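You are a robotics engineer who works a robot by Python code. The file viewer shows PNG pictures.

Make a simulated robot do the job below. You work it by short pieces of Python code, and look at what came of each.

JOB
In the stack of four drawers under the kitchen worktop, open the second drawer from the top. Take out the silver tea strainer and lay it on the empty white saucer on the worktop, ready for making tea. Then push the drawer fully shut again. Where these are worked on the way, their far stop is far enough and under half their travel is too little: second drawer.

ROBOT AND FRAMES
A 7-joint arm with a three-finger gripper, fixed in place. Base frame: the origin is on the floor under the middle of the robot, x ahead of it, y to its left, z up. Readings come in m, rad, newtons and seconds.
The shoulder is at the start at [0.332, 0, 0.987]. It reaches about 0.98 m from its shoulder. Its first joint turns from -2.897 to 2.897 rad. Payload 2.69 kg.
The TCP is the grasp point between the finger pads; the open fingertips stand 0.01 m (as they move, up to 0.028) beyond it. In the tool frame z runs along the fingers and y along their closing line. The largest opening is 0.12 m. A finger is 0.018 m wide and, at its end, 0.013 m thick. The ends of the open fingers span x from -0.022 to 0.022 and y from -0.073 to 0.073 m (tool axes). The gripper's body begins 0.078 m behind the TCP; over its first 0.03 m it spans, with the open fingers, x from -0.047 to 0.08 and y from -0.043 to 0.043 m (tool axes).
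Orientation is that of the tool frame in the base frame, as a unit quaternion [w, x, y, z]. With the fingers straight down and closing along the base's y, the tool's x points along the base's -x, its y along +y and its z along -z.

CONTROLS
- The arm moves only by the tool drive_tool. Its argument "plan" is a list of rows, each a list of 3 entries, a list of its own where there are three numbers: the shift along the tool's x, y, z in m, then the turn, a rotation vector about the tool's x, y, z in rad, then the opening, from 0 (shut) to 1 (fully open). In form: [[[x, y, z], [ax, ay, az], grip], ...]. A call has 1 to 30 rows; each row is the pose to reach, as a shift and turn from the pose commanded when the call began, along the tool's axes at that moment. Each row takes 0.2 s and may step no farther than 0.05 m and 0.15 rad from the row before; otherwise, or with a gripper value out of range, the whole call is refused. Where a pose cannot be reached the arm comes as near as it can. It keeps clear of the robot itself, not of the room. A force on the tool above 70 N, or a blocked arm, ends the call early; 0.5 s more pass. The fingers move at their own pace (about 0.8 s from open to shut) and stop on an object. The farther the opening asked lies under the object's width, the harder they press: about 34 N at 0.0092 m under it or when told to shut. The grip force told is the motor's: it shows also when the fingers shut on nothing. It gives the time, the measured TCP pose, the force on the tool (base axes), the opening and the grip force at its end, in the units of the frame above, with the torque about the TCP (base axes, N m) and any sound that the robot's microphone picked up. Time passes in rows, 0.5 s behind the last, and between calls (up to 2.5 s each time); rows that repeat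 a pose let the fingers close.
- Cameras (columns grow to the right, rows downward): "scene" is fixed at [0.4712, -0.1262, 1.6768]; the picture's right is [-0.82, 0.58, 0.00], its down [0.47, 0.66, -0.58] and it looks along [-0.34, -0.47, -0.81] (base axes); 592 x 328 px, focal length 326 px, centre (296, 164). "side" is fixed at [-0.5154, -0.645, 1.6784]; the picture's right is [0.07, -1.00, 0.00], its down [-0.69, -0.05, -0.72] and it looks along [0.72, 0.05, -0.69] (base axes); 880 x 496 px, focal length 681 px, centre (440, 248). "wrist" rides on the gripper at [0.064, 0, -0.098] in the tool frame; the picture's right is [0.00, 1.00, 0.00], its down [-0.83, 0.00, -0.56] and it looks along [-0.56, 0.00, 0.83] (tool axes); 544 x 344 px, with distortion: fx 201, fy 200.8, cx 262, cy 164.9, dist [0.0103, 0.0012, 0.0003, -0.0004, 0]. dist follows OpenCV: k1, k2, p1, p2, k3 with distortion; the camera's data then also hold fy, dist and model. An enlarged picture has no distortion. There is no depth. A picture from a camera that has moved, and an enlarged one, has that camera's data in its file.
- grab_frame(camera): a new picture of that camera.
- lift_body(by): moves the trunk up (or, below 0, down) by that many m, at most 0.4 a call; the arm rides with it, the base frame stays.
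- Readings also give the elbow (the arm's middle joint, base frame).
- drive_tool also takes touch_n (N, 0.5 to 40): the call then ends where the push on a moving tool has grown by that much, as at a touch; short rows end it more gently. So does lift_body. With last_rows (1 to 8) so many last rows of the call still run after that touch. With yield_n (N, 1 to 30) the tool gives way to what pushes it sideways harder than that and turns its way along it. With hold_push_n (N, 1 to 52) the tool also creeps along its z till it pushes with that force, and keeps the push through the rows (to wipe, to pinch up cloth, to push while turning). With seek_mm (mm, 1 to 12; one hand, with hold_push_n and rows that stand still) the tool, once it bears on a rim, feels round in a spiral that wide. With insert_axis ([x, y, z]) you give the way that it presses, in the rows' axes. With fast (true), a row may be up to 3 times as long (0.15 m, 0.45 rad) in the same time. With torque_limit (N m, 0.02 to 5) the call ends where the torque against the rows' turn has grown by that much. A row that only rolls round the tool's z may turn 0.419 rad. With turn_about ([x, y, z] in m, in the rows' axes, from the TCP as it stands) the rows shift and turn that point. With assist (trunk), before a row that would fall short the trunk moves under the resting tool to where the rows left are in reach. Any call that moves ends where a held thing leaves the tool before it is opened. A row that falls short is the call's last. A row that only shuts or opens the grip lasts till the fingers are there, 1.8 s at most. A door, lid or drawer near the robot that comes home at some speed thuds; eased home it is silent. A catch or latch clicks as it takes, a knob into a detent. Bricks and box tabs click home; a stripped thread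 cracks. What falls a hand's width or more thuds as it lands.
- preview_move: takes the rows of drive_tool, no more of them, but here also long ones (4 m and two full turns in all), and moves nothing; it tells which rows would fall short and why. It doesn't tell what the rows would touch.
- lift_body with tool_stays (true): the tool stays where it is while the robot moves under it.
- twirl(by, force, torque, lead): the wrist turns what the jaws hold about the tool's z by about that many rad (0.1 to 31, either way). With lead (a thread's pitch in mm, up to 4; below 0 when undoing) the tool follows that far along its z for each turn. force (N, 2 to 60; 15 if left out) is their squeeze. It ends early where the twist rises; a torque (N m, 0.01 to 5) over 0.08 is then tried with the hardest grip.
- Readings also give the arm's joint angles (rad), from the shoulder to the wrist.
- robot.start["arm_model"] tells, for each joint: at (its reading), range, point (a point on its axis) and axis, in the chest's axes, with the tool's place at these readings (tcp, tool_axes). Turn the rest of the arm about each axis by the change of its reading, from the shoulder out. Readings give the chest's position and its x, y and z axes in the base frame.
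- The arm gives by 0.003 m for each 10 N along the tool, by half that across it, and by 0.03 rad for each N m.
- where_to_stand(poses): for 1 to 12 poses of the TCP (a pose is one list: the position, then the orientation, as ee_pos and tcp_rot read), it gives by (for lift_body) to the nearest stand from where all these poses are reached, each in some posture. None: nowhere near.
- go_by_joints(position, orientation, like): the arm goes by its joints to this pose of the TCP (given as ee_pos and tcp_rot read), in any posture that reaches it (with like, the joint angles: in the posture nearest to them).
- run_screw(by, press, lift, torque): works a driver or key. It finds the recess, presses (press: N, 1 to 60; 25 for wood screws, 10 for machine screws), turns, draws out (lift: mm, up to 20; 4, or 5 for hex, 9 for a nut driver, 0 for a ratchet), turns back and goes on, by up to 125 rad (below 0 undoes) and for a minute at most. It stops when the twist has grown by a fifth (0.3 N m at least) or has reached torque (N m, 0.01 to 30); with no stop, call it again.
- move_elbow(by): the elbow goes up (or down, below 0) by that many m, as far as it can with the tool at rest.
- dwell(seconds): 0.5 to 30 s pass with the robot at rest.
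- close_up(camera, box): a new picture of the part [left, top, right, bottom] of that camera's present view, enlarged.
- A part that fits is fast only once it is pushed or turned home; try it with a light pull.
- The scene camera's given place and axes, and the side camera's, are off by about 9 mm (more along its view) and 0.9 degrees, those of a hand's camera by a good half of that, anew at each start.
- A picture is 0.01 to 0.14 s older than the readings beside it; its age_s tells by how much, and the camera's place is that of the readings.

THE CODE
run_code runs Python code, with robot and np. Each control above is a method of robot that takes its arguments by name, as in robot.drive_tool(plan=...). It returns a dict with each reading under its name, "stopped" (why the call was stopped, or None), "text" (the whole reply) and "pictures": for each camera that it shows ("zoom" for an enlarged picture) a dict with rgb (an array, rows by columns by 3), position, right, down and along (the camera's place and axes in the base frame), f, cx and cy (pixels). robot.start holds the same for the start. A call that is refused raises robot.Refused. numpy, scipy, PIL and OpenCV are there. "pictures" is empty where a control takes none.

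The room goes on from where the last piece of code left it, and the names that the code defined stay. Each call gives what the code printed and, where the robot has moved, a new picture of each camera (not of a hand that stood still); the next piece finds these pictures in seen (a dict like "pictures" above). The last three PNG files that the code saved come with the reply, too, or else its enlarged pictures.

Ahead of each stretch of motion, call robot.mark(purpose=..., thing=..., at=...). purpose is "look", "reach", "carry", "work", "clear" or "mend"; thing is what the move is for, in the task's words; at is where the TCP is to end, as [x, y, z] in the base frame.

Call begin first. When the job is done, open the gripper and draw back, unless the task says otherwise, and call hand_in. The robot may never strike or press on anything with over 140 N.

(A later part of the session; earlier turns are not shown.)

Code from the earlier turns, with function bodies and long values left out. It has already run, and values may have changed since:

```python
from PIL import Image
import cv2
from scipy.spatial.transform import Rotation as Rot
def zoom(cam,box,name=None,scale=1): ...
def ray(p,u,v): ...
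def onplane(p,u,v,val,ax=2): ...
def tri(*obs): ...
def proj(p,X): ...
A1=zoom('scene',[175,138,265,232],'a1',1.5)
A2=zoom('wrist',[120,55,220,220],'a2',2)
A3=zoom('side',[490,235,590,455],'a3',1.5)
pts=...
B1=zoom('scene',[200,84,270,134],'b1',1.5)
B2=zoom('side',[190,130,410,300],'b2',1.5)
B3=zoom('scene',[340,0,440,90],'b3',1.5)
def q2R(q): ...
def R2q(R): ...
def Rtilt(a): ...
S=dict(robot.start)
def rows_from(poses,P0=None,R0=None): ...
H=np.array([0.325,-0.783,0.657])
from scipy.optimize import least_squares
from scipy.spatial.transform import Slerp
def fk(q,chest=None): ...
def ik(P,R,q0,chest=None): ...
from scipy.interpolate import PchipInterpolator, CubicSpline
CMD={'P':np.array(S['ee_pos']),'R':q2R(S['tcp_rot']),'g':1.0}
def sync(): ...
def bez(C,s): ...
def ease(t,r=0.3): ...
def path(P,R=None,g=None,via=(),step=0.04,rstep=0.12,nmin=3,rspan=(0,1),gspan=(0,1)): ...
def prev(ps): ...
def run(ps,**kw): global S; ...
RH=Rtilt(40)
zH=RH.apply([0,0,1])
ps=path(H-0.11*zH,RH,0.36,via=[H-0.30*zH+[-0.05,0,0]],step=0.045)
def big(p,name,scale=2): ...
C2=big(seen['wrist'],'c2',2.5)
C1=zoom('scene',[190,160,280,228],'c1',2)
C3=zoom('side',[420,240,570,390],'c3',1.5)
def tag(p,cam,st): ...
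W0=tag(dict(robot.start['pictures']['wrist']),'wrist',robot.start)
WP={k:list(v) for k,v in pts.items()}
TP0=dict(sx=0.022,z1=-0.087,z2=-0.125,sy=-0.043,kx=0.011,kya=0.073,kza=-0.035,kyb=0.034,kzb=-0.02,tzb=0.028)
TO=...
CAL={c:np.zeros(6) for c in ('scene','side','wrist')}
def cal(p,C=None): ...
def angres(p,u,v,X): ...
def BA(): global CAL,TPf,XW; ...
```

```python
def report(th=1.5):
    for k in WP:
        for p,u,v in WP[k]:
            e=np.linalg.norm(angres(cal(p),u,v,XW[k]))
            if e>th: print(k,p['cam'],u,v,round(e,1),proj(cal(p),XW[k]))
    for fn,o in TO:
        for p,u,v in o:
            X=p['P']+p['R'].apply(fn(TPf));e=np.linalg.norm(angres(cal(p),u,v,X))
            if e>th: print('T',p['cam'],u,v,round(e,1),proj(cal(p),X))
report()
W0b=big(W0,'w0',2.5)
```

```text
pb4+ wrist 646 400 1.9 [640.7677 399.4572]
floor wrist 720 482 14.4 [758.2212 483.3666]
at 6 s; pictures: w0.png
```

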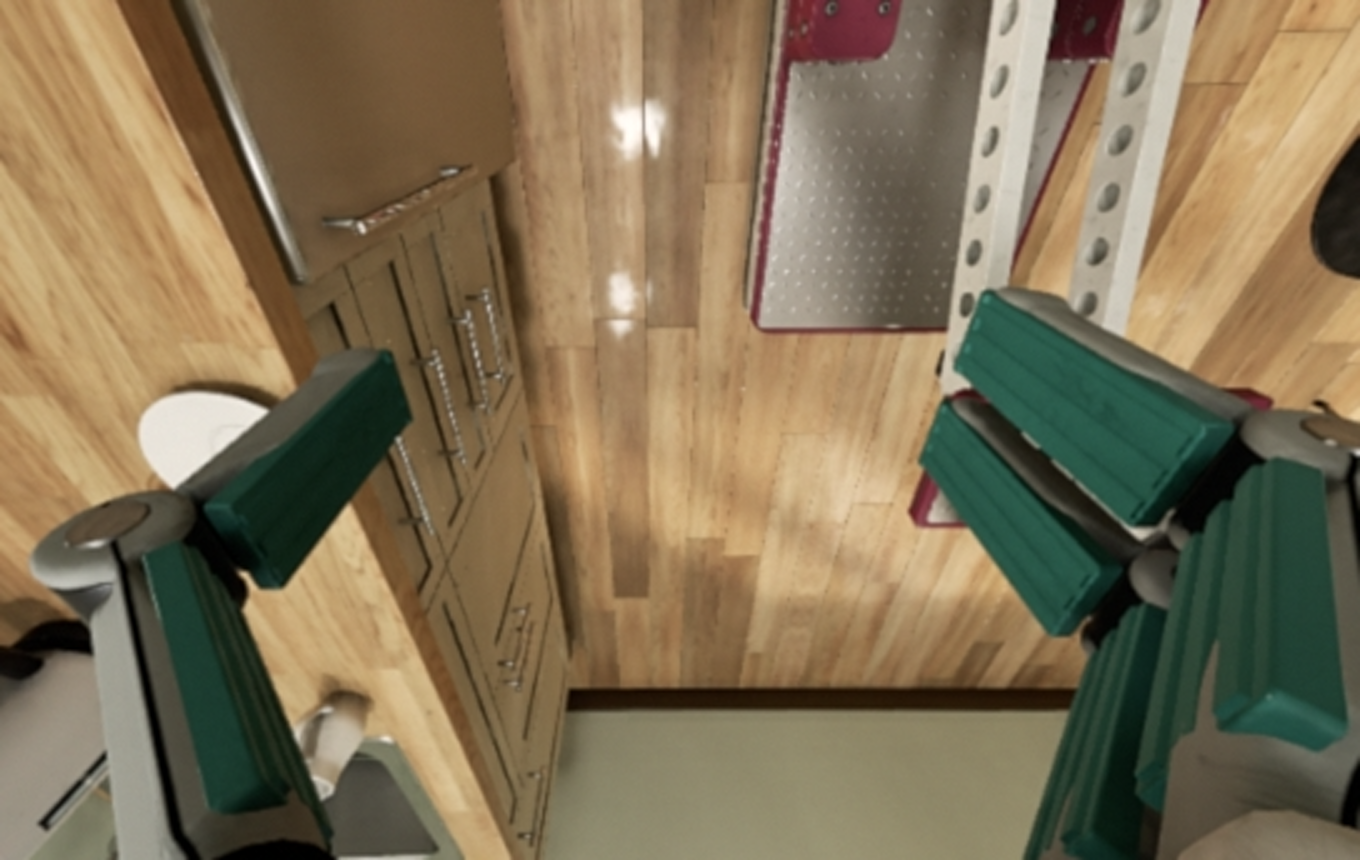

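```python
WP['floor']=[(A2,761,483),(A3,565,383)]
BA();report()
H=(XW['h2+']+XW['h2-'])/2
sync()
G=H-0.011*zH
ps=path(G,RH,0.24,step=0.025,gspan=(0,0.6),via=[G-0.06*zH])
robot.mark(purpose='reach',thing='handle of the second drawer',at=G.tolist())
ps+= [(G,RH,0.0)]
r=run(ps);print(G)
```

```text
rms 0.36305896184518044 2.7300043328633987
scene [ 0.0029  0.0033  0.0061 -0.0048  0.0035 -0.0148]
side [ 0.0012 -0.0008  0.0016  0.0053  0.0019 -0.0011]
wrist [-0.0051 -0.0012  0.015   0.0016  0.0003  0.0057]
{'sx': 0.0169, 'z1': -0.091, 'z2': -0.1267, 'sy': -0.0417, 'kx': 0.0094, 'kya': 0.0729, 'kza': -0.0399, 'kyb': 0.035, 'kzb': -0.0206, 'tzb': 0.0272}
h1+ [ 0.4262 -0.7798  0.796 ]
h1- [ 0.2269 -0.7792  0.7959]
h2+ [ 0.4261 -0.7797  0.6536]
h2- [ 0.2269 -0.7793  0.6536]
h3+ [ 0.4261 -0.7801  0.51  ]
h3- [ 0.227 -0.779  0.51 ]
h4+ [ 0.4259 -0.7801  0.4078]
h4- [ 0.2271 -0.7793  0.4078]
ring [ 0.2006 -0.84    0.9149]
pb2+ [ 0.4059 -0.8171  0.6508]
pb3- [ 0.2461 -0.8168  0.5075]
pb4- [ 0.2465 -0.8165  0.4063]
pb4+ [ 0.4057 -0.8151  0.4083]
c2b+ [ 0.5742 -0.8198  0.578 ]
floor [ 0.8143 -0.7858  0.    ]
pb4+ wrist 646 400 1.7 [641.1915 399.5371]
clock: 8.3
ee_pos: [0.3251, -0.7707, 0.6605]
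tcp_rot: [0.0, 0.0, 0.907, -0.422]
contact_force: [-0.3, 0.1, 0.5]
wrist_torque: [0.08, 0.02, -0.07]
width: 0.0113
grasp_force: 34.3
joint angles: [1.721, 1.216, 0.222, 1.405, 0.23, -0.353, -1.993]
elbow: [0.2825, -0.3779, 1.0871]
joints allow a turn about the tool's z of: [6.283, -3.665]
trunk travel left (down, up): [-0.283, 0.303]
chest position: [0.3334, -0.0012, 0.9853]
chest axes: [[1.0, 0.0, -0.0008], [0.0, 1.0, 0.0012], [0.0008, -0.0012, 1.0]]
[ 0.3265 -0.7711  0.6606]
at 8 s; pictures: scene, wrist, side
```

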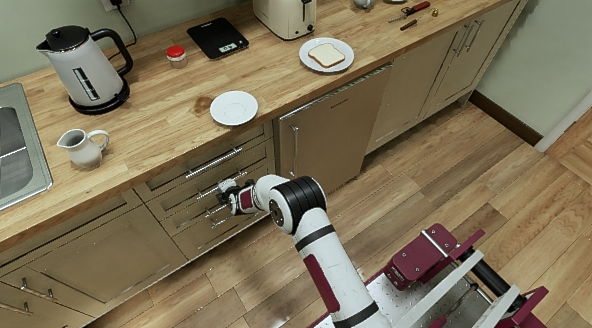

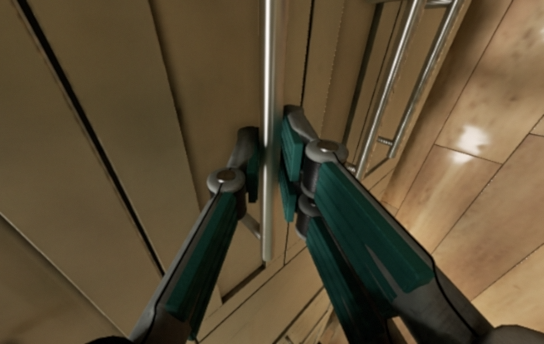

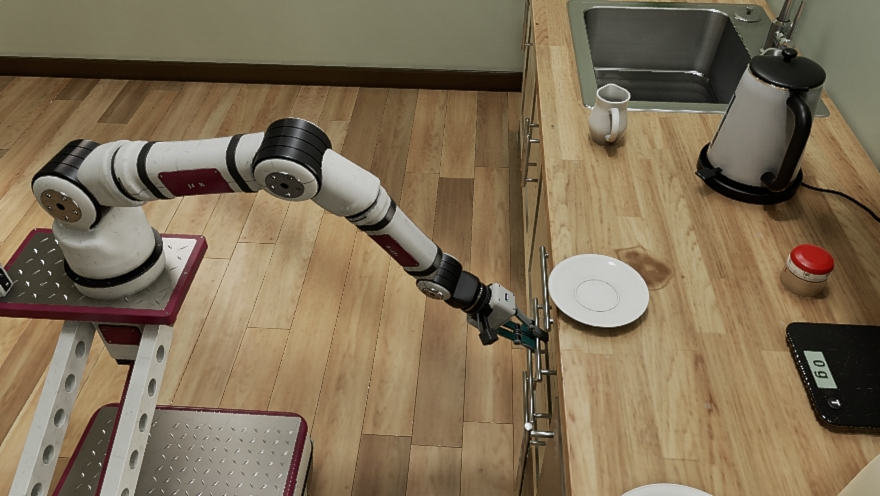

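```python
G0=np.array(S['ee_pos'])
ps=path(CMD['P']+[0,0.20,0],step=0.018)
robot.mark(purpose='work',thing='second drawer',at=ps[-1][0].tolist())
r=run(ps,yield_n=8)
D1=zoom('scene',[130,110,330,270],'d1',2)
D3=zoom('side',[400,220,590,470],'d3',1.5)
```

```text
clock: 11.9
ee_pos: [0.3273, -0.5725, 0.6597]
tcp_rot: [0.0, 0.0, 0.905, -0.425]
contact_force: [3.7, -3.2, 0.2]
wrist_torque: [-0.07, -0.02, 0.05]
width: 0.0113
grasp_force: 34.2
joint angles: [1.792, 1.038, 0.227, 2.129, 0.056, -0.888, -1.822]
elbow: [0.262, -0.3518, 1.1549]
joints allow a turn about the tool's z of: [6.283, -3.316]
trunk travel left (down, up): [-0.283, 0.303]
chest position: [0.3335, -0.0011, 0.9853]
chest axes: [[1.0, 0.0, -0.0008], [0.0, 1.0, 0.0011], [0.0008, -0.0011, 1.0]]
at 12 s; pictures: scene, wrist, side, d1.png, d3.png
```

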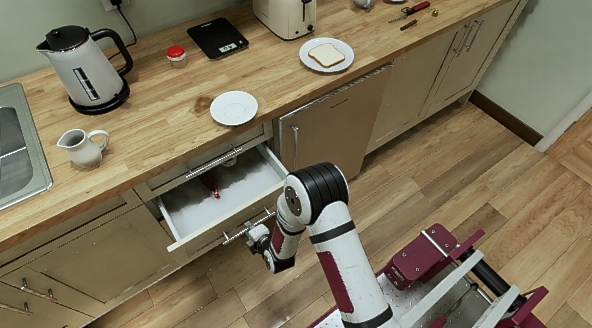

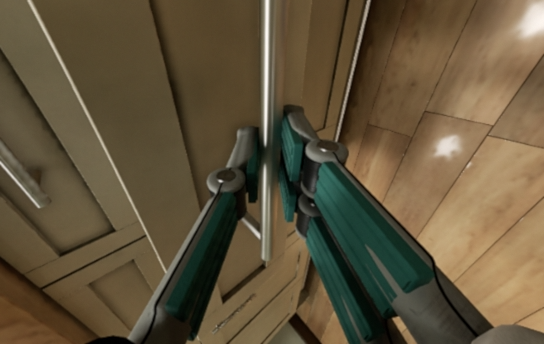

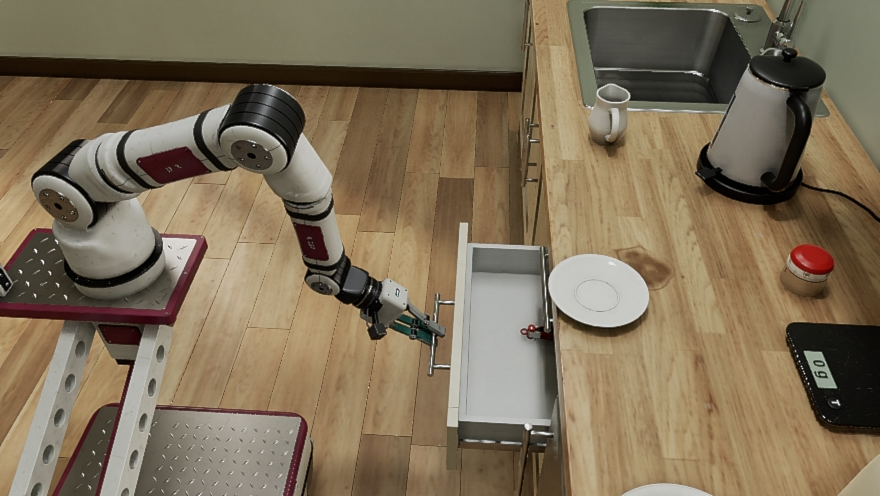

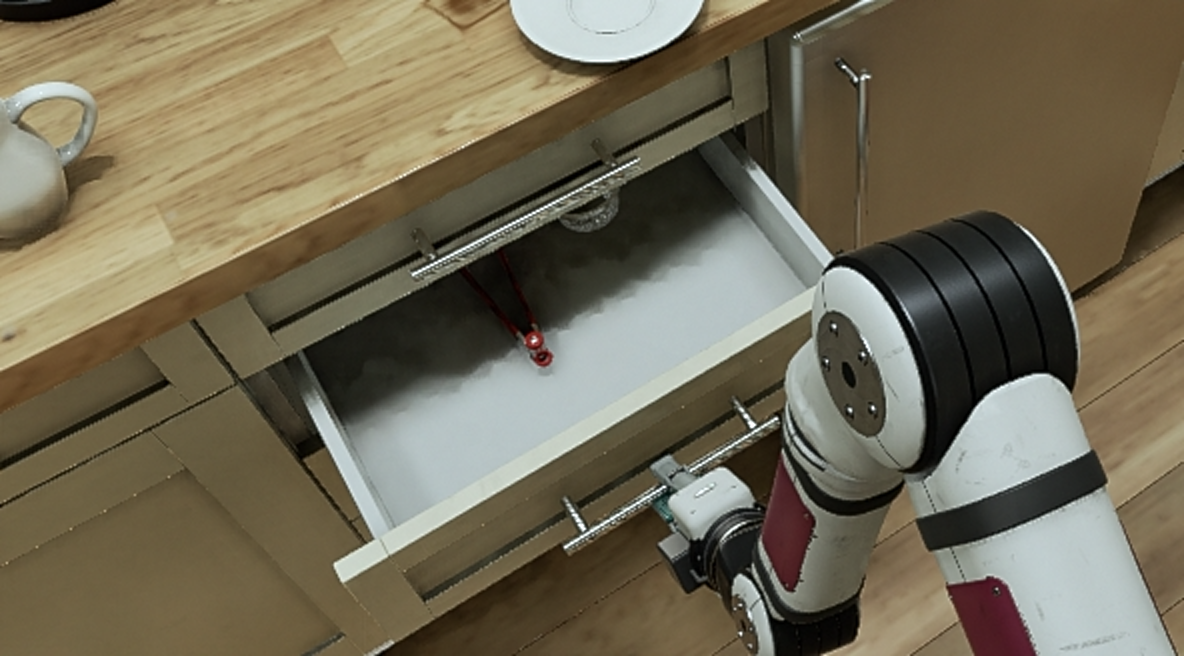

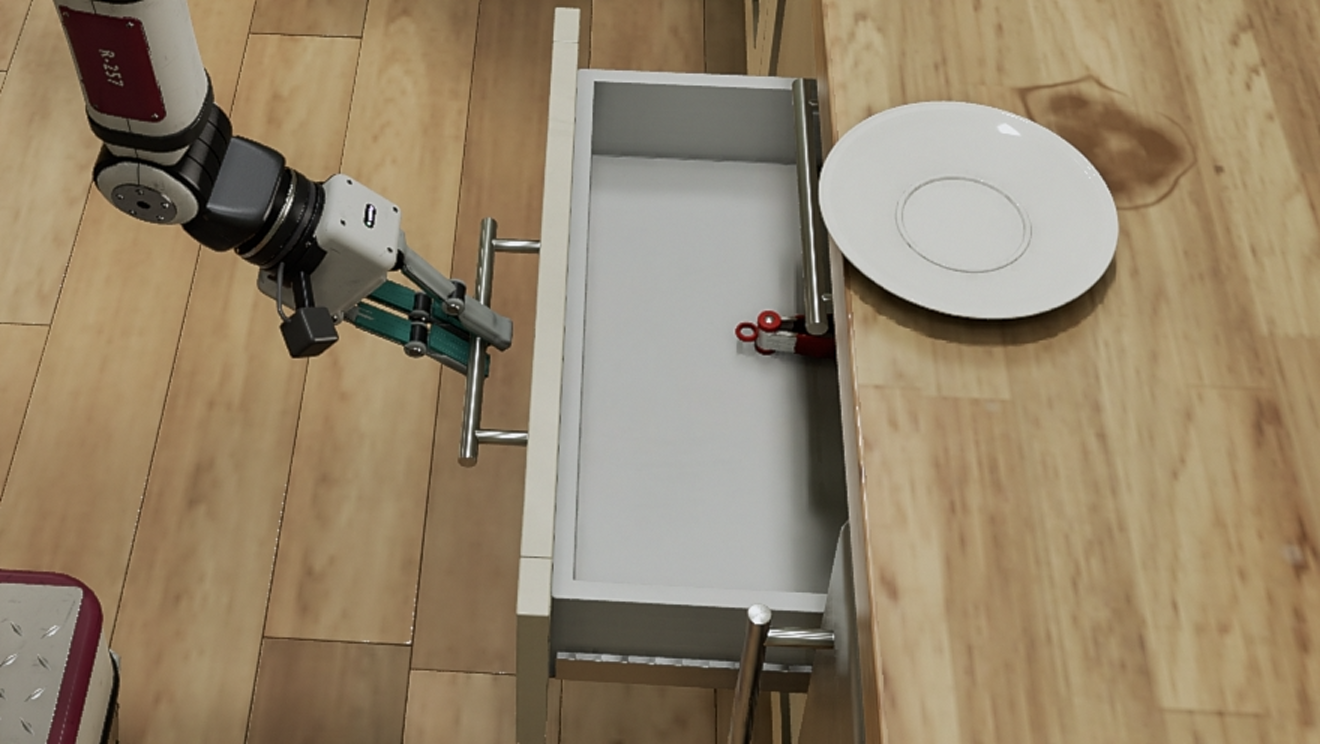

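```python
tag(D1,'scene',S);tag(D3,'side',S)
print('bowl',onplane(cal(D1),588,208,0.62))
ps=path(CMD['P']+[0.001,0.165,0],step=0.012)
print(prev(ps))
robot.mark(purpose='work',thing='second drawer',at=ps[-1][0].tolist())
r=run(ps,yield_n=8,touch_n=14)
E1=tag(zoom('scene',[130,120,340,290],'e1',2),'scene',S)
E3=tag(zoom('side',[340,220,590,470],'e3',1.5),'side',S)
```

```text
bowl [ 0.2461 -0.8899  0.62  ]
would fall short: row 19, 20 (row 19: joint 4 at its end (1 is at the shoulder); short by 0.005 m and 0.0 rad; the last pose is in reach with the trunk moved by 0.05 m; with assist the robot looks for a place from which the rows are in reach)
clock: 18.9
ee_pos: [0.3267, -0.4131, 0.6594]
tcp_rot: [0.001, -0.001, 0.906, -0.424]
contact_force: [1.1, -3.1, -0.5]
wrist_torque: [-0.08, 0.01, -0.04]
width: 0.0113
grasp_force: 34.2
joint angles: [1.761, 1.096, 0.145, 2.557, -0.014, -1.375, -1.745]
elbow: [0.267, -0.3614, 1.1329]
out of reach, approached as far as the arm can: row 18 (row 18: joint 4 at its end (1 is at the shoulder); short by 0.0 m and 0.0 rad)
joints allow a turn about the tool's z of: [6.109, -3.142]
trunk travel left (down, up): [-0.283, 0.303]
chest position: [0.3335, -0.001, 0.9852]
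chest axes: [[1.0, 0.0, -0.0009], [0.0, 1.0, 0.001], [0.0009, -0.001, 1.0]]
at 19 s; pictures: scene, wrist, side, e1.png, e3.png
```

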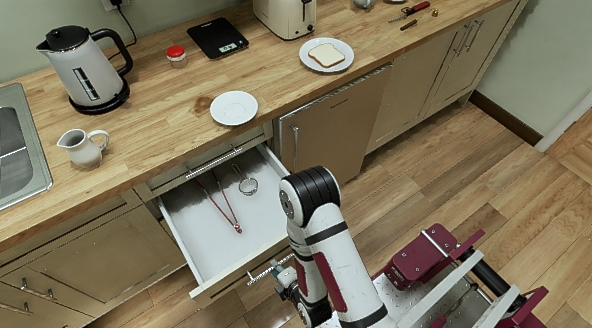

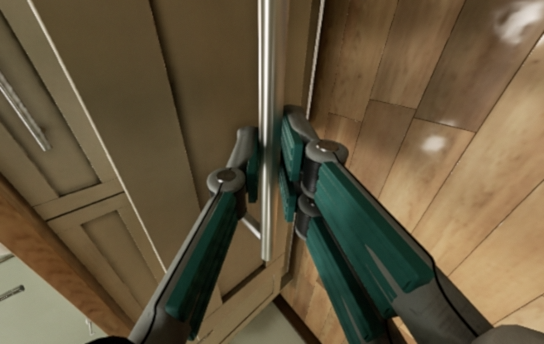

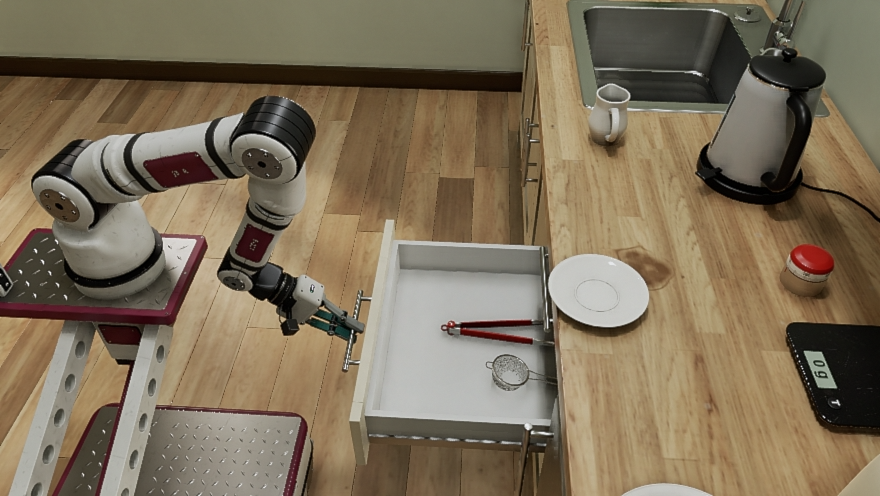

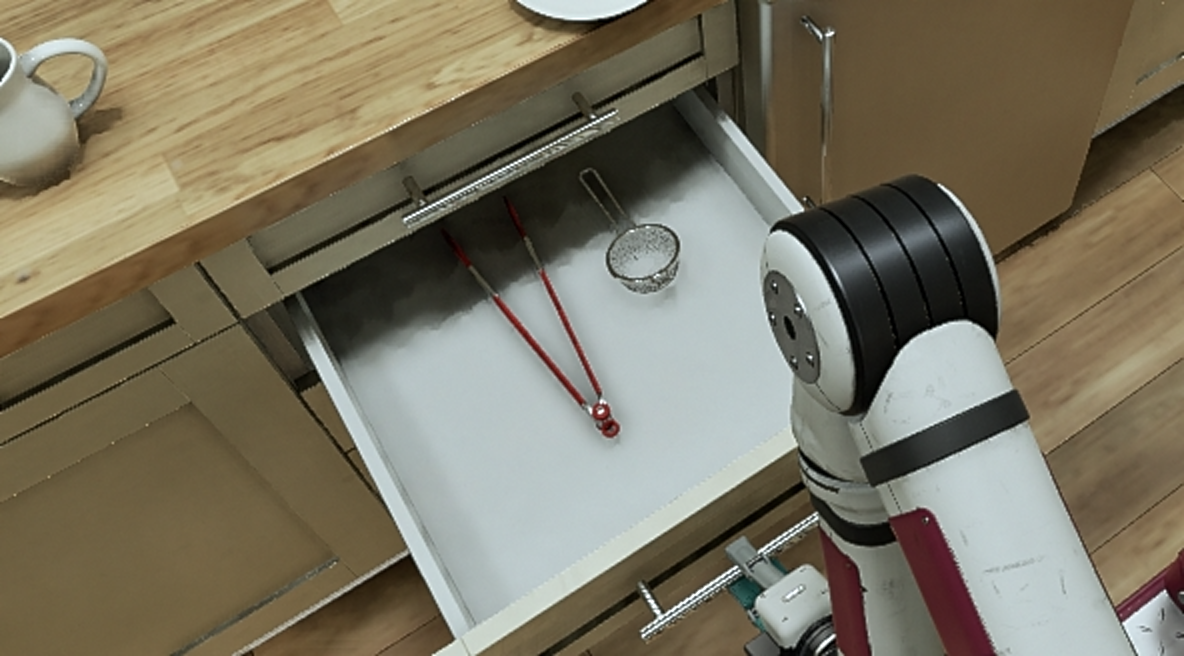

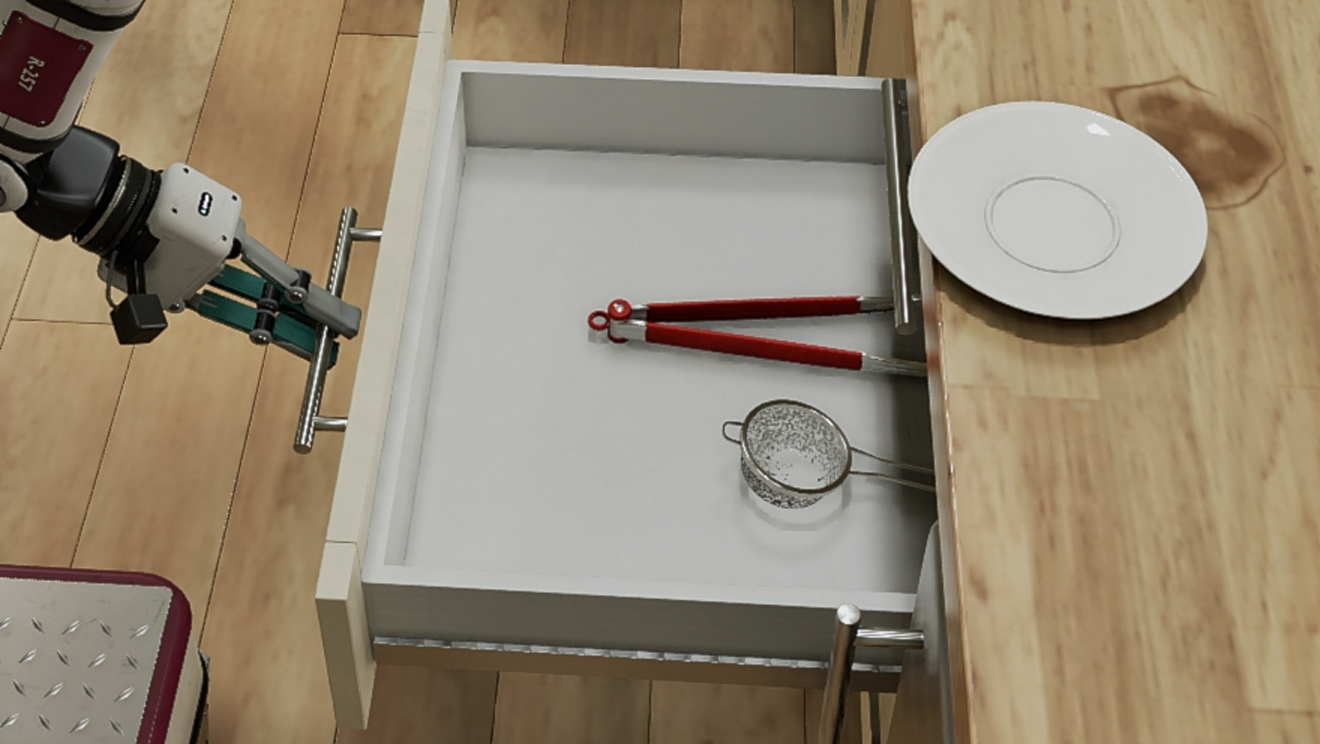

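```python
F1=tag(zoom('scene',[218,156,274,204],'f1',2),'scene',S)
F3=tag(zoom('side',[475,340,575,405],'f3',1.5),'side',S)
```

```text
at 19 s; pictures: f1.png, f3.png
```

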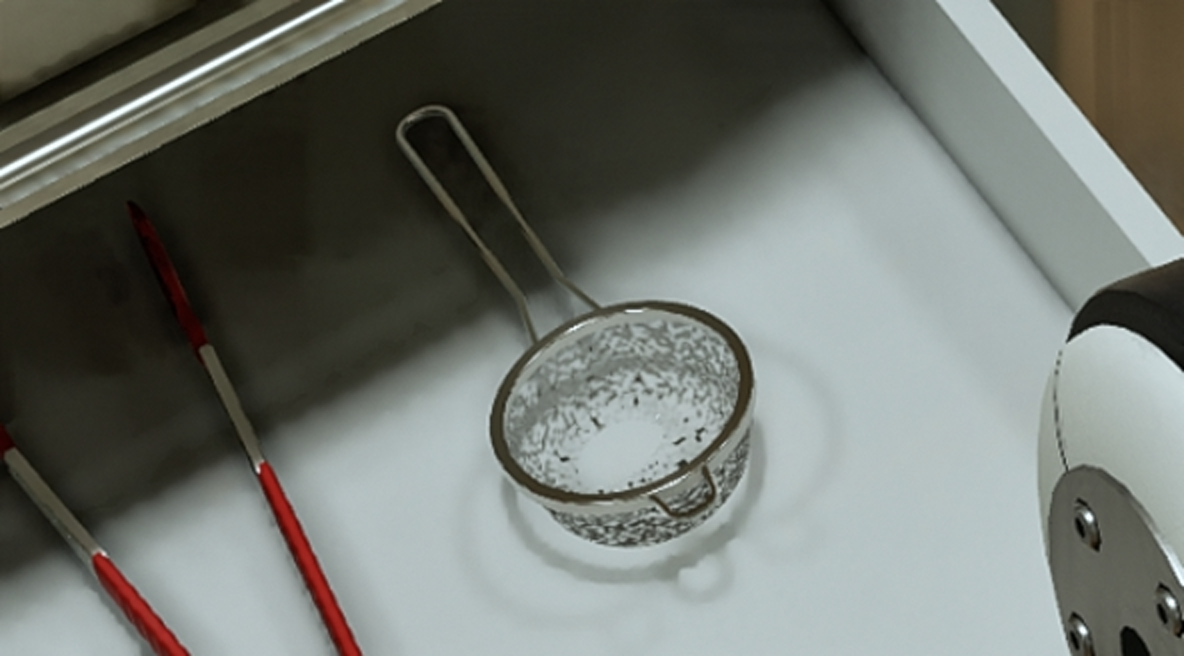

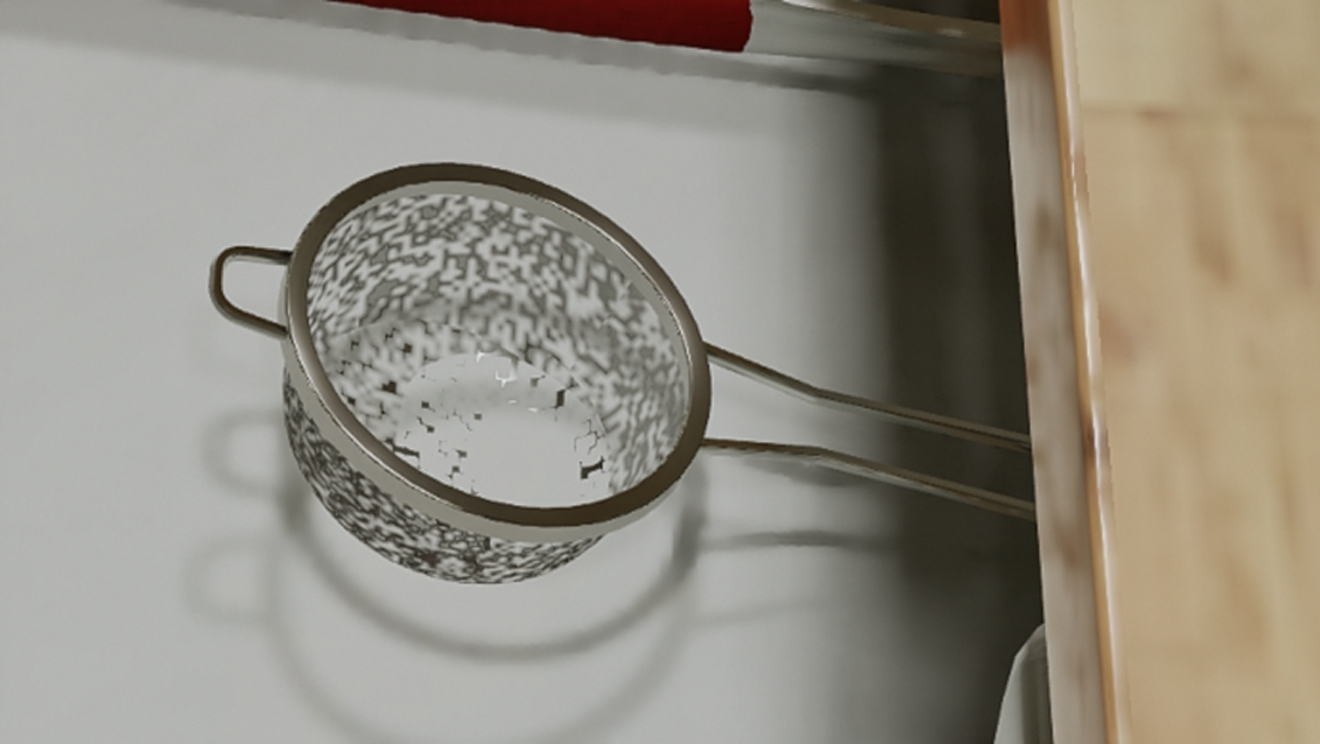

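```python
def T(*o): return tri(*[(cal(p),u,v) for p,u,v in o])
for k,o in dict(lug=[(F1,692,512),(F3,214,283)],j1=[(F1,534,342),(F3,706,349)],j2=[(F1,598,308),(F3,703,444)],k1=[(F1,522,301),(F3,816,394)],k2=[(F1,561,279),(F3,820,454)],lugj1=[(F1,652,496),(F3,288,257)],lugj2=[(F1,705,467),(F3,284,333)],tong=[(E1,601,410),(E3,619,309)],tongred=[(F1,263,466),(F3,750,20)]).items(): print(k,T(*o))
def fitcircle(obs,c0,r0,flat=False):
    def f(x):
        n=np.array([x[4],x[5],1.]);n/=np.linalg.norm(n);res=[]
        for p,uvs in obs:
            q=cal(p)
            for u,v in uvs:
                o,d=ray(q,u,v);X=o+d*((x[:3]-o)@n)/(d@n);res.append(np.linalg.norm(X-x[:3])-x[3])
        return np.r_[res,x[4:]*(1 if flat else 1e-4)]
    s=least_squares(f,np.r_[c0,r0,0,0],x_scale=0.01);return s.x,np.abs(s.fun).max()
rimobs=[(F1,[(497,425),(512,375),(560,333),(645,305),(710,320),(745,375),(730,430),(680,474),(600,499),(535,488),(505,460)]),(F3,[(298,290),(325,222),(380,183),(445,172),(540,190),(630,247),(685,320),(701,385),(675,465),(620,505),(550,516),(460,499),(375,445),(318,370)])]
print('rim',fitcircle(rimobs,[0.24,-0.72,0.63],0.035))
sauobs=[(B1,[(200,255),(240,158),(330,91),(455,67),(580,96),(650,160),(668,220),(630,312),(530,383),(415,404),(300,380),(220,315)]),(A3,[(689,172),(720,101),(830,64),(930,86),(1005,148),(1028,210),(990,280),(890,311),(790,292),(715,235)])]
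print('saucer rim',fitcircle(sauobs,[0.2,-0.84,0.93],0.075,True))
print('handle end',[onplane(cal(F1),421,110,z) for z in (0.59,0.6,0.61)])
# worktop edge: line from two planes
def plane(p,a,b):
    q=cal(p);o,d1=ray(q,*a);_,d2=ray(q,*b);n=np.cross(d1,d2);return n/np.linalg.norm(n),o
def line_at(pl1,pl2,val,ax=0):
    e=np.zeros(3);e[ax]=1
    return np.linalg.solve(np.array([pl1[0],pl2[0],e]),[pl1[0]@pl1[1],pl2[0]@pl2[1],val])
print('edge',line_at(plane(B1,(330,488),(884,223)),plane(A3,(728,320),(759,740)),0.23))
print('drawer side top (-x, inner)',line_at(plane(F1,(937,0),(1152,268)),plane(E3,(386,566),(915,594)),-0.7,1))
print('drawer floor +x side', [onplane(cal(E3),700,155,x,0) for x in (0.535,0.545,0.555)])
print('drawer floor -x side', [onplane(cal(F1),950,160,x,0) for x in (0.10,0.11,0.12)])
for a in (40,50,60):
  for d in (0.03,0.06,0.09):
    R=Rtilt(a);bar=CMD['P']+0.011*zH
    print(a,d,prev([(bar+[0,d,0]-0.011*R.apply([0,0,1]),R,0)]))
```

```text
lug (array([ 0.251 , -0.6836,  0.6606]), [0.0007800616110211583, 0.0007800616110210133])
j1 (array([ 0.2558, -0.7637,  0.6433]), [0.0003444058230520773, 0.00034440582305207977])
j2 (array([ 0.2363, -0.7626,  0.6445]), [0.00043678217868979363, 0.0004367821786898541])
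k1 (array([ 0.2513, -0.7811,  0.6383]), [0.0004294734322216264, 0.00042947343222158745])
k2 (array([ 0.239 , -0.7811,  0.6388]), [0.0005289076443781643, 0.0005289076443785415])
lugj1 (array([ 0.2572, -0.6949,  0.6596]), [9.348542646414307e-05, 9.34854264645604e-05])
lugj2 (array([ 0.2415, -0.6943,  0.6604]), [2.7049458154293798e-05, 2.7049458154391766e-05])
tong (array([ 0.3572, -0.6134,  0.6446]), [1.5064820320698534e-05, 1.5064820320444626e-05])
tongred (array([ 0.3328, -0.775 ,  0.6338]), [0.0013437482947807045, 0.0013437482947807103])
rim (array([ 0.248 , -0.7292,  0.6526,  0.034 ,  0.0466, -0.2436]), np.float64(0.0007765760934822161))
saucer rim (array([ 0.2   , -0.8392,  0.9303,  0.0745,  0.    ,  0.0002]), np.float64(0.001815303331481305))
handle end [array([ 0.2327, -0.8869,  0.59  ]), array([ 0.2349, -0.8799,  0.6   ]), array([ 0.2371, -0.8728,  0.61  ])]
edge [ 0.23   -0.7814  0.9068]
drawer side top (-x, inner) [ 0.1213 -0.7     0.6919]
drawer floor +x side [array([ 0.535 , -0.664 ,  0.6129]), array([ 0.545 , -0.6642,  0.6027]), array([ 0.555 , -0.6644,  0.5925])]
drawer floor -x side [array([ 0.1   , -0.8081,  0.55  ]), array([ 0.11  , -0.7896,  0.5804]), array([ 0.12  , -0.771 ,  0.6108])]
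40 0.03 would fall short: row 1 (row 1: joint 4 at its end (1 is at the shoulder); short by 0.031 m and 0.0 rad; the last pose is in reach with the trunk moved by 0.05 m; with assist the robot looks for a place from which the rows are in reach)
40 0.06 would fall short: row 1 (row 1: joint 4 at its end (1 is at the shoulder); short by 0.061 m and 0.0 rad; the last pose is in reach with the trunk moved by 0.1 m; with assist the robot looks for a place from which the rows are in reach)
40 0.09 would fall short: row 1 (row 1: joint 4 at its end (1 is at the shoulder); short by 0.091 m and 0.0 rad; the last pose is in reach with the trunk moved by 0.1 m; with assist the robot looks for a place from which the rows are in reach)
50 0.03 would fall short: row 1 (row 1: joint 4 at its end (1 is at the shoulder); short by 0.03 m and 0.175 rad; the last pose is in reach with the trunk moved by 0.05 m; with assist the robot looks for a place from which the rows are in reach)
50 0.06 would fall short: row 1 (row 1: joint 4 at its end (1 is at the shoulder); short by 0.06 m and 0.175 rad; the last pose is in reach with the trunk moved by 0.1 m; with assist the robot looks for a place from which the rows are in reach)
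50 0.09 would fall short: row 1 (row 1: joint 4 at its end (1 is at the shoulder); short by 0.09 m and 0.175 rad; the last pose is in reach with the trunk moved by 0.1 m; with assist the robot looks for a place from which the rows are in reach)
60 0.03 would fall short: row 1 (row 1: joint 4 at its end (1 is at the shoulder); short by 0.028 m and 0.349 rad; another posture of the arm reaches the last pose; with assist the robot looks for a place from which the rows are in reach)
60 0.06 would fall short: row 1 (row 1: joint 4 at its end (1 is at the shoulder); short by 0.058 m and 0.349 rad; the last pose is in reach with the trunk moved by 0.05 m; with assist the robot looks for a place from which the rows are in reach)
60 0.09 would fall short: row 1 (row 1: joint 4 at its end (1 is at the shoulder); short by 0.088 m and 0.349 rad; the last pose is in reach with the trunk moved by 0.1 m; with assist the robot looks for a place from which the rows are in reach)
at 19 s; pictures: scene, wrist, side
```

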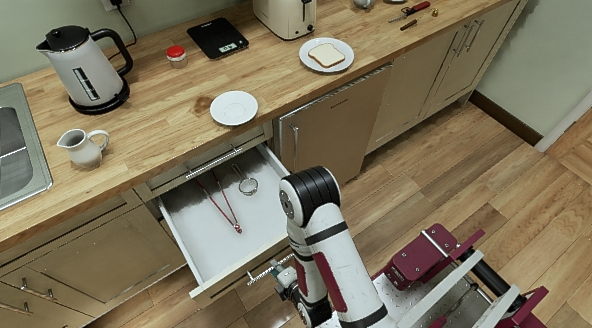

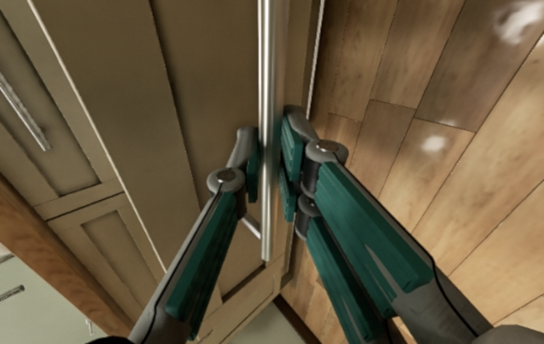

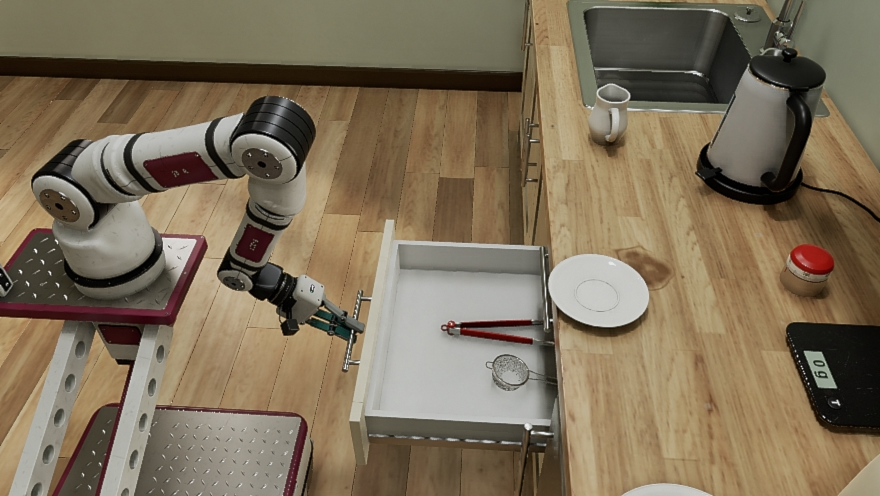

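```python
G1=np.array(S['ee_pos'])
def Rgr(a,yaw=0): return Rot.from_euler('z',yaw,degrees=True)*Rtilt(a)*Rot.from_euler('z',90,degrees=True)
RG=Rgr(60,-3.7);zG=RG.apply([0,0,1])
BOWL=np.array([0.248,-0.7288,0.650])
print(RG.as_matrix())
q=np.array(S['joint angles'])
for dz in (0.1,0.13,0.16):
    ch=np.array(S['chest position'])+[0,0,dz];q=np.array(S['joint angles'])
    for nm,P,R in (('back',G1-0.05*zH,RH),('up',G1+[-0.02,0.0,0.15],Rgr(55,45)),('pre',BOWL+[0,0.07,0.1],RG),('grasp',BOWL-0.007*zG,RG),('out',BOWL+[0,0.16,0.18],RG),('high',BOWL+[-0.02,0.16,0.36],RG),('place',np.array([0.2,-0.822,0.953])-0.007*zG,RG),('shut',G0,RH)):
        for _ in range(3): q,e=ik(P,R,q,ch)
        print(dz,nm,q.round(2),round(e,4))
```

```text
[[ 0.0559  0.9979 -0.0323]
 [ 0.8642 -0.0645 -0.499 ]
 [-0.5    -0.     -0.866 ]]
0.1 back [ 1.75  1.37  0.1   2.49 -0.06 -1.57 -1.75] 0.0
0.1 up [ 2.62  0.96  0.77  2.38  0.09 -0.17 -1.46] 0.0
0.1 pre [ 2.17  1.19  0.67  1.64  1.23 -0.44 -1.73] 0.0
0.1 grasp [ 2.06  1.49  0.67  1.21  1.42 -0.42 -2.05] 0.0
0.1 out [ 2.43  1.04  0.91  2.02  1.13 -0.6  -1.64] 0.0
0.1 high [ 2.7   0.89  1.36  1.96  1.72 -0.81 -2.2 ] 0.0
0.1 place [ 2.09  1.35  1.29  0.76  1.77 -1.04 -2.83] 0.0
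0.1 shut [ 2.08  1.69  0.92  1.22  0.44 -0.55 -3.  ] 0.0
0.13 back [ 1.75  1.45  0.1   2.42 -0.07 -1.58 -1.75] 0.0
0.13 up [ 2.59  1.04  0.72  2.35  0.03 -0.22 -1.45] 0.0
0.13 pre [ 2.06  1.2   0.51  1.61  1.12 -0.33 -1.53] 0.0
0.13 grasp [ 1.65  1.43 -0.08  1.15  1.14  0.09 -1.13] 0.0
0.13 out [ 1.23  0.97 -0.65  2.    2.13  0.54 -1.92] 0.0
0.13 high [ 0.99  0.73 -1.07  1.98  1.45  0.68 -1.3 ] 0.0
0.13 place [ 1.42  1.32 -1.07  0.78  1.32  0.96 -0.58] 0.0
0.13 shut [ 1.34  1.57 -0.44  1.14 -0.27 -0.43 -0.84] 0.0
0.16 back [ 1.75  1.52  0.09  2.34 -0.07 -1.58 -1.75] 0.0
0.16 up [ 2.57  1.12  0.68  2.32 -0.02 -0.26 -1.45] 0.0
0.16 pre [ 1.97  1.23  0.37  1.57  0.94 -0.25 -1.27] 0.0
0.16 grasp [ 1.67  1.51 -0.05  1.07  1.01  0.07 -1.01] 0.0
0.16 out [ 1.19  1.08 -0.7   1.98  2.2   0.61 -1.91] 0.0
0.16 high [ 1.02  0.79 -1.04  2.    1.57  0.68 -1.4 ] 0.0
0.16 place [ 1.42  1.37 -1.09  0.8   1.37  0.94 -0.6 ] 0.0
0.16 shut [ 1.33  1.65 -0.48  1.06 -0.26 -0.42 -0.8 ] 0.0
at 19 s; pictures: none, as the robot has not moved
```

```python
robot.mark(purpose='clear',thing='handle of the second drawer',at=(G1-0.05*zH).tolist())
r=run([(CMD['P'],CMD['R'],0.24)])
S=robot.lift_body(by=0.10,tool_stays=True);print(S['text']);sync()
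PRE=BOWL-0.105*zG
ps=path(PRE,RG,0.8,via=[CMD['P']-0.085*zH,CMD['P']+[0,0.08,0.20],PRE-0.13*zG],step=0.035,rstep=0.13,rspan=(0.16,0.95),gspan=(0.25,0.9))
print(len(ps),prev(ps))
for P,R,g in ps: print(P,P+R.apply([0,0,0.028]),round(g,2))
```

```text
clock: 19.6
ee_pos: [0.3258, -0.4116, 0.6608]
tcp_rot: [0.001, -0.001, 0.906, -0.424]
contact_force: [-0.1, 0.4, -0.6]
mean force: [0.0, -0.65, -1.12]
wrist_torque: [0.01, -0.02, 0.01]
width: 0.0292
grasp_force: 0.1
joint angles: [1.761, 1.096, 0.145, 2.56, -0.012, -1.375, -1.745]
elbow: [0.267, -0.3614, 1.1329]
joints allow a turn about the tool's z of: [6.109, -3.142]
trunk travel left (down, up): [-0.283, 0.303]
chest position: [0.3334, -0.0007, 0.9853]
chest axes: [[1.0, 0.0, -0.0008], [0.0, 1.0, 0.0007], [0.0008, -0.0007, 1.0]]
clock: 21.8
ee_pos: [0.3282, -0.4115, 0.662]
tcp_rot: [0.001, -0.001, 0.906, -0.424]
contact_force: [-0.2, 0.7, 0.2]
wrist_torque: [0.04, -0.04, -0.01]
width: 0.0292
grasp_force: 0.0
joint angles: [1.66, 1.401, 0.199, 2.347, 0.082, -1.482, -1.765]
elbow: [0.2551, -0.3911, 1.1193]
trunk travel left (down, up): [-0.383, 0.203]
chest position: [0.2861, -0.0011, 1.0857]
chest axes: [[1.0, 0.0, -0.0006], [0.0, 1.0, 0.0008], [0.0006, -0.0008, 1.0]]
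25 would fall short: row 8, 9, 10, 11, 12 (row 8: joint 4 at its end (1 is at the shoulder); short by 0.007 m and 0.035 rad; another posture of the arm reaches the last pose; with assist the robot looks for a place from which the rows are in reach)
[ 0.3282 -0.4105  0.6628] [ 0.3283 -0.432   0.6449] 0.24
[ 0.3282 -0.4076  0.6655] [ 0.3283 -0.4291  0.6475] 0.24
[ 0.3282 -0.403   0.6701] [ 0.3283 -0.4245  0.6522] 0.24
[ 0.3281 -0.397   0.6771] [ 0.3282 -0.4185  0.6592] 0.24
[ 0.328  -0.3902  0.6869] [ 0.328  -0.4117  0.669 ] 0.24
[ 0.3275 -0.3837  0.6998] [ 0.3276 -0.4052  0.6819] 0.24
[ 0.3266 -0.3788  0.7158] [ 0.3264 -0.4002  0.6976] 0.24
[ 0.3248 -0.3774  0.7342] [ 0.324  -0.3984  0.7157] 0.24
[ 0.3221 -0.3808  0.7525] [ 0.3208 -0.4013  0.7335] 0.28
[ 0.3184 -0.3892  0.7697] [ 0.3167 -0.4093  0.7503] 0.33
[ 0.3138 -0.4027  0.7851] [ 0.3118 -0.4222  0.7651] 0.38
[ 0.3083 -0.421   0.798 ] [ 0.306  -0.4399  0.7776] 0.43
[ 0.302  -0.4437  0.8081] [ 0.2995 -0.462   0.7871] 0.48
[ 0.295  -0.4702  0.8148] [ 0.2924 -0.488   0.7933] 0.53
[ 0.2875 -0.4997  0.8178] [ 0.285  -0.5169  0.7958] 0.58
[ 0.2799 -0.5314  0.8168] [ 0.2774 -0.5479  0.7944] 0.63
[ 0.2723 -0.5639  0.8116] [ 0.2701 -0.5798  0.7887] 0.68
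[ 0.2654 -0.5953  0.8023] [ 0.2635 -0.6107  0.7789] 0.73
[ 0.26   -0.6215  0.7905] [ 0.2584 -0.6363  0.7668] 0.77
[ 0.2562 -0.6417  0.778 ] [ 0.2549 -0.6561  0.754 ] 0.8
[ 0.2538 -0.6562  0.766 ] [ 0.2528 -0.6703  0.7418] 0.8
[ 0.2524 -0.6661  0.7556] [ 0.2515 -0.68    0.7314] 0.8
[ 0.2517 -0.6722  0.7476] [ 0.2508 -0.6861  0.7234] 0.8
[ 0.2515 -0.6754  0.7426] [ 0.2506 -0.6894  0.7184] 0.8
[ 0.2514 -0.6764  0.7409] [ 0.2505 -0.6904  0.7167] 0.8
at 22 s; pictures: scene, wrist, side
```

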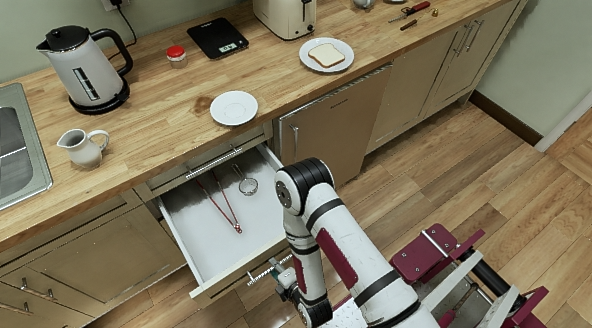

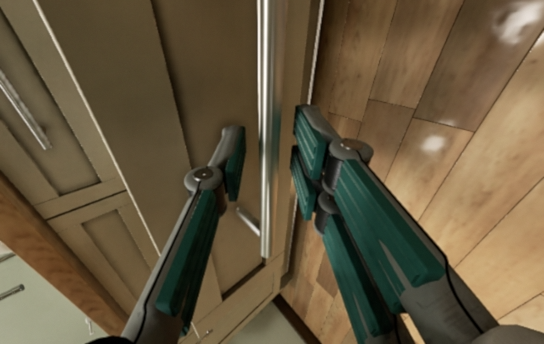

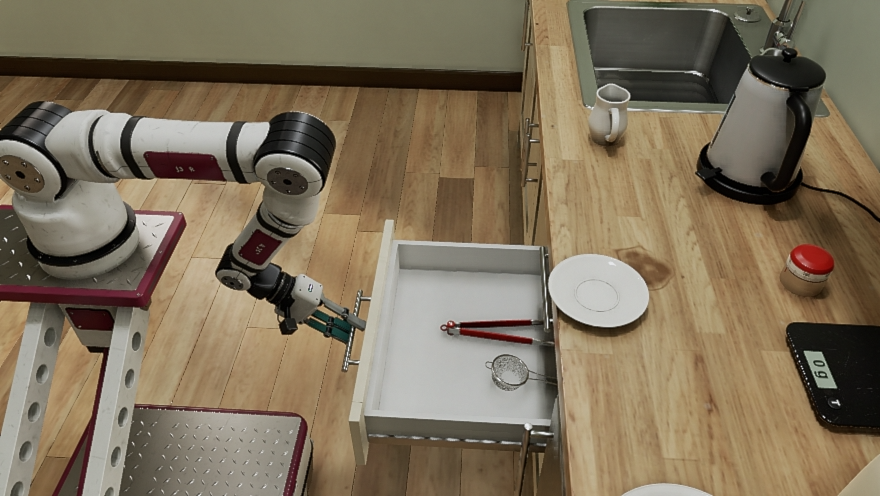

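```python
def spath(wps,step=0.035,rstep=0.13,nmin=4,r=0.25):
    W=[(CMD['P'],CMD['R'],CMD['g'])]+list(wps);R0=CMD['R']
    Y=np.array([np.r_[P,(R0.inv()*R).as_rotvec(),g] for P,R,g in W])
    d=np.maximum(np.linalg.norm(np.diff(Y[:,:3],axis=0),axis=1)/step,np.linalg.norm(np.diff(Y[:,3:6],axis=0),axis=1)/rstep)
    t=np.r_[0,np.cumsum(d)];t/=t[-1];f=PchipInterpolator(t,Y)
    for n in range(nmin,31):
        ys=f(np.clip([ease(i/n,r) for i in range(n+1)],0,1))
        ps=[(y[:3],R0*Rot.from_rotvec(y[3:6]),float(np.clip(y[6],0,1))) for y in ys]
        dd=max(np.linalg.norm(a[0]-b[0]) for a,b in zip(ps[:-1],ps[1:]));rr=max((a[1].inv()*b[1]).magnitude() for a,b in zip(ps[:-1],ps[1:]))
        if dd<=step*1.1 and rr<=min(rstep*1.1,0.148): break
    return ps[1:]
def Rar(a,roll,yaw=0): return Rot.from_euler('z',yaw,degrees=True)*Rtilt(a)*Rot.from_euler('z',roll,degrees=True)
def grid(x,y,z,n=4): return np.array(np.meshgrid(np.linspace(*x,n),np.linspace(*y,n),np.linspace(*z,n))).reshape(3,-1).T
def hand(g):
    w=g*0.06
    return np.r_[grid((-.009,.009),(-w-.013,-w),(-.03,.028)),grid((-.022,.022),(w,w+.013),(-.03,.028)),grid((-.024,.024),(w+.02,w+.023),(-.04,-.015),2),grid((-.01,.01),(-w-.023,-w-.02),(-.04,-.015),2),grid((-.047,.047),(-.045,.045),(-.24,-.078),6),grid((-.09,.085),(-.02,.02),(-.16,-.08),6)]
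def boxes(op):
    return dict(top=([-1,-1.4,0.865],[1.5,-0.781,0.907]),cab=([-1,-1.4,0.725],[1.5,-0.813,0.87]),h1=([.226,-.82,.79],[.427,-.773,.802]),
      front=([.08,-.85+op,.58],[.575,-.813+op,.723]),bar=([.226,-.7855+op,.6476],[.427,-.7735+op,.6596]),floor=([.1,-1.3+op,.58],[.55,-.83+op,.614]),sauc=([.125,-.914,.907],[.275,-.764,.931]))
def clear(ps,op,extra=None):
    out={}
    for i,(P,R,g) in enumerate(ps):
        pt=hand(g) if extra is None else np.r_[hand(g),extra]
        X=P+R.apply(pt)
        for k,(lo,hi) in boxes(op).items():
            d=np.linalg.norm(np.maximum(0,np.maximum(np.array(lo)-X,X-np.array(hi))),axis=1).min()
            if k not in out or d<out[k][0]: out[k]=(round(float(d),3),i)
    return out
ps=spath([([0.328,-0.394,0.678],Rar(42,0),0.24),([0.326,-0.394,0.73],Rar(56,8),0.24),([0.315,-0.435,0.785],Rar(63,28),0.35),([0.29,-0.515,0.808],Rar(62,55,-2),0.55),([0.262,-0.615,0.795],Rar(60,82,-3.5),0.75),(PRE,RG,0.8)])
print(len(ps),prev(ps),clear(ps,0.358),clear(ps[5:],0.358))
```

```text
22 every row is in reach {'top': (0.066, 21), 'cab': (0.097, 21), 'h1': (0.078, 21), 'front': (0.007, 0), 'bar': (0.004, 1), 'floor': (0.054, 0), 'sauc': (0.068, 21)} {'top': (0.066, 16), 'cab': (0.097, 16), 'h1': (0.078, 16), 'front': (0.022, 0), 'bar': (0.047, 0), 'floor': (0.092, 16), 'sauc': (0.068, 16)}
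at 22 s; pictures: scene, wrist, side
```

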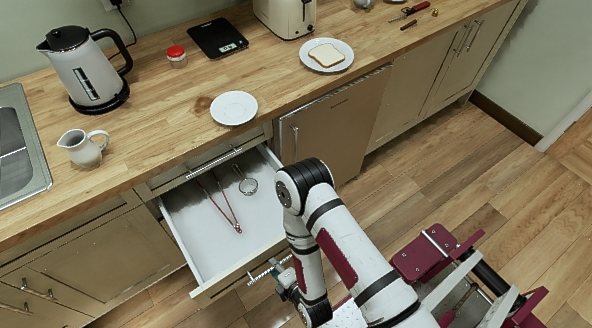

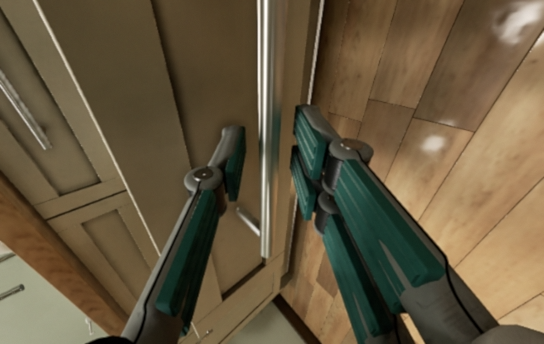

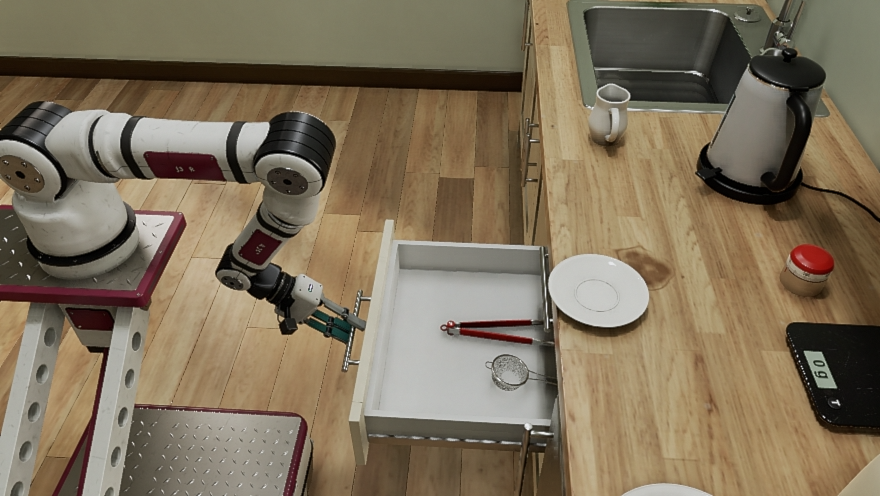

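```python
robot.mark(purpose='reach',thing='silver tea strainer',at=PRE.tolist())
r=run(ps);print(PRE,R2q(RG))
K2=tag(zoom('wrist',[130,60,400,230],'k2',2),'wrist',S)
K1=tag(zoom('scene',[205,140,305,215],'k1',2),'scene',S)
K3=tag(zoom('side',[400,240,580,410],'k3',1.5),'side',S)
```

```text
clock: 26.9
ee_pos: [0.2489, -0.6758, 0.7399]
tcp_rot: [0.173, 0.707, 0.66, -0.19]
contact_force: [0.2, 0.9, 0.2]
wrist_torque: [-0.01, 0.02, -0.04]
width: 0.0965
grasp_force: 0.0
joint angles: [1.789, 1.1, 0.248, 1.58, 1.278, -0.187, -1.417]
elbow: [0.214, -0.3625, 1.2316]
joints allow a turn about the tool's z of: [5.236, -5.411]
trunk travel left (down, up): [-0.383, 0.203]
chest position: [0.2861, -0.002, 1.0843]
chest axes: [[1.0, 0.0, -0.0006], [0.0, 1.0, 0.0011], [0.0006, -0.0011, 1.0]]
[ 0.2514 -0.6764  0.7409] [0.17700911436597921, 0.7047063804077033, 0.6606070082166045, -0.1888255055313037]
at 27 s; pictures: scene, wrist, side, k2.png, k1.png, k3.png
```

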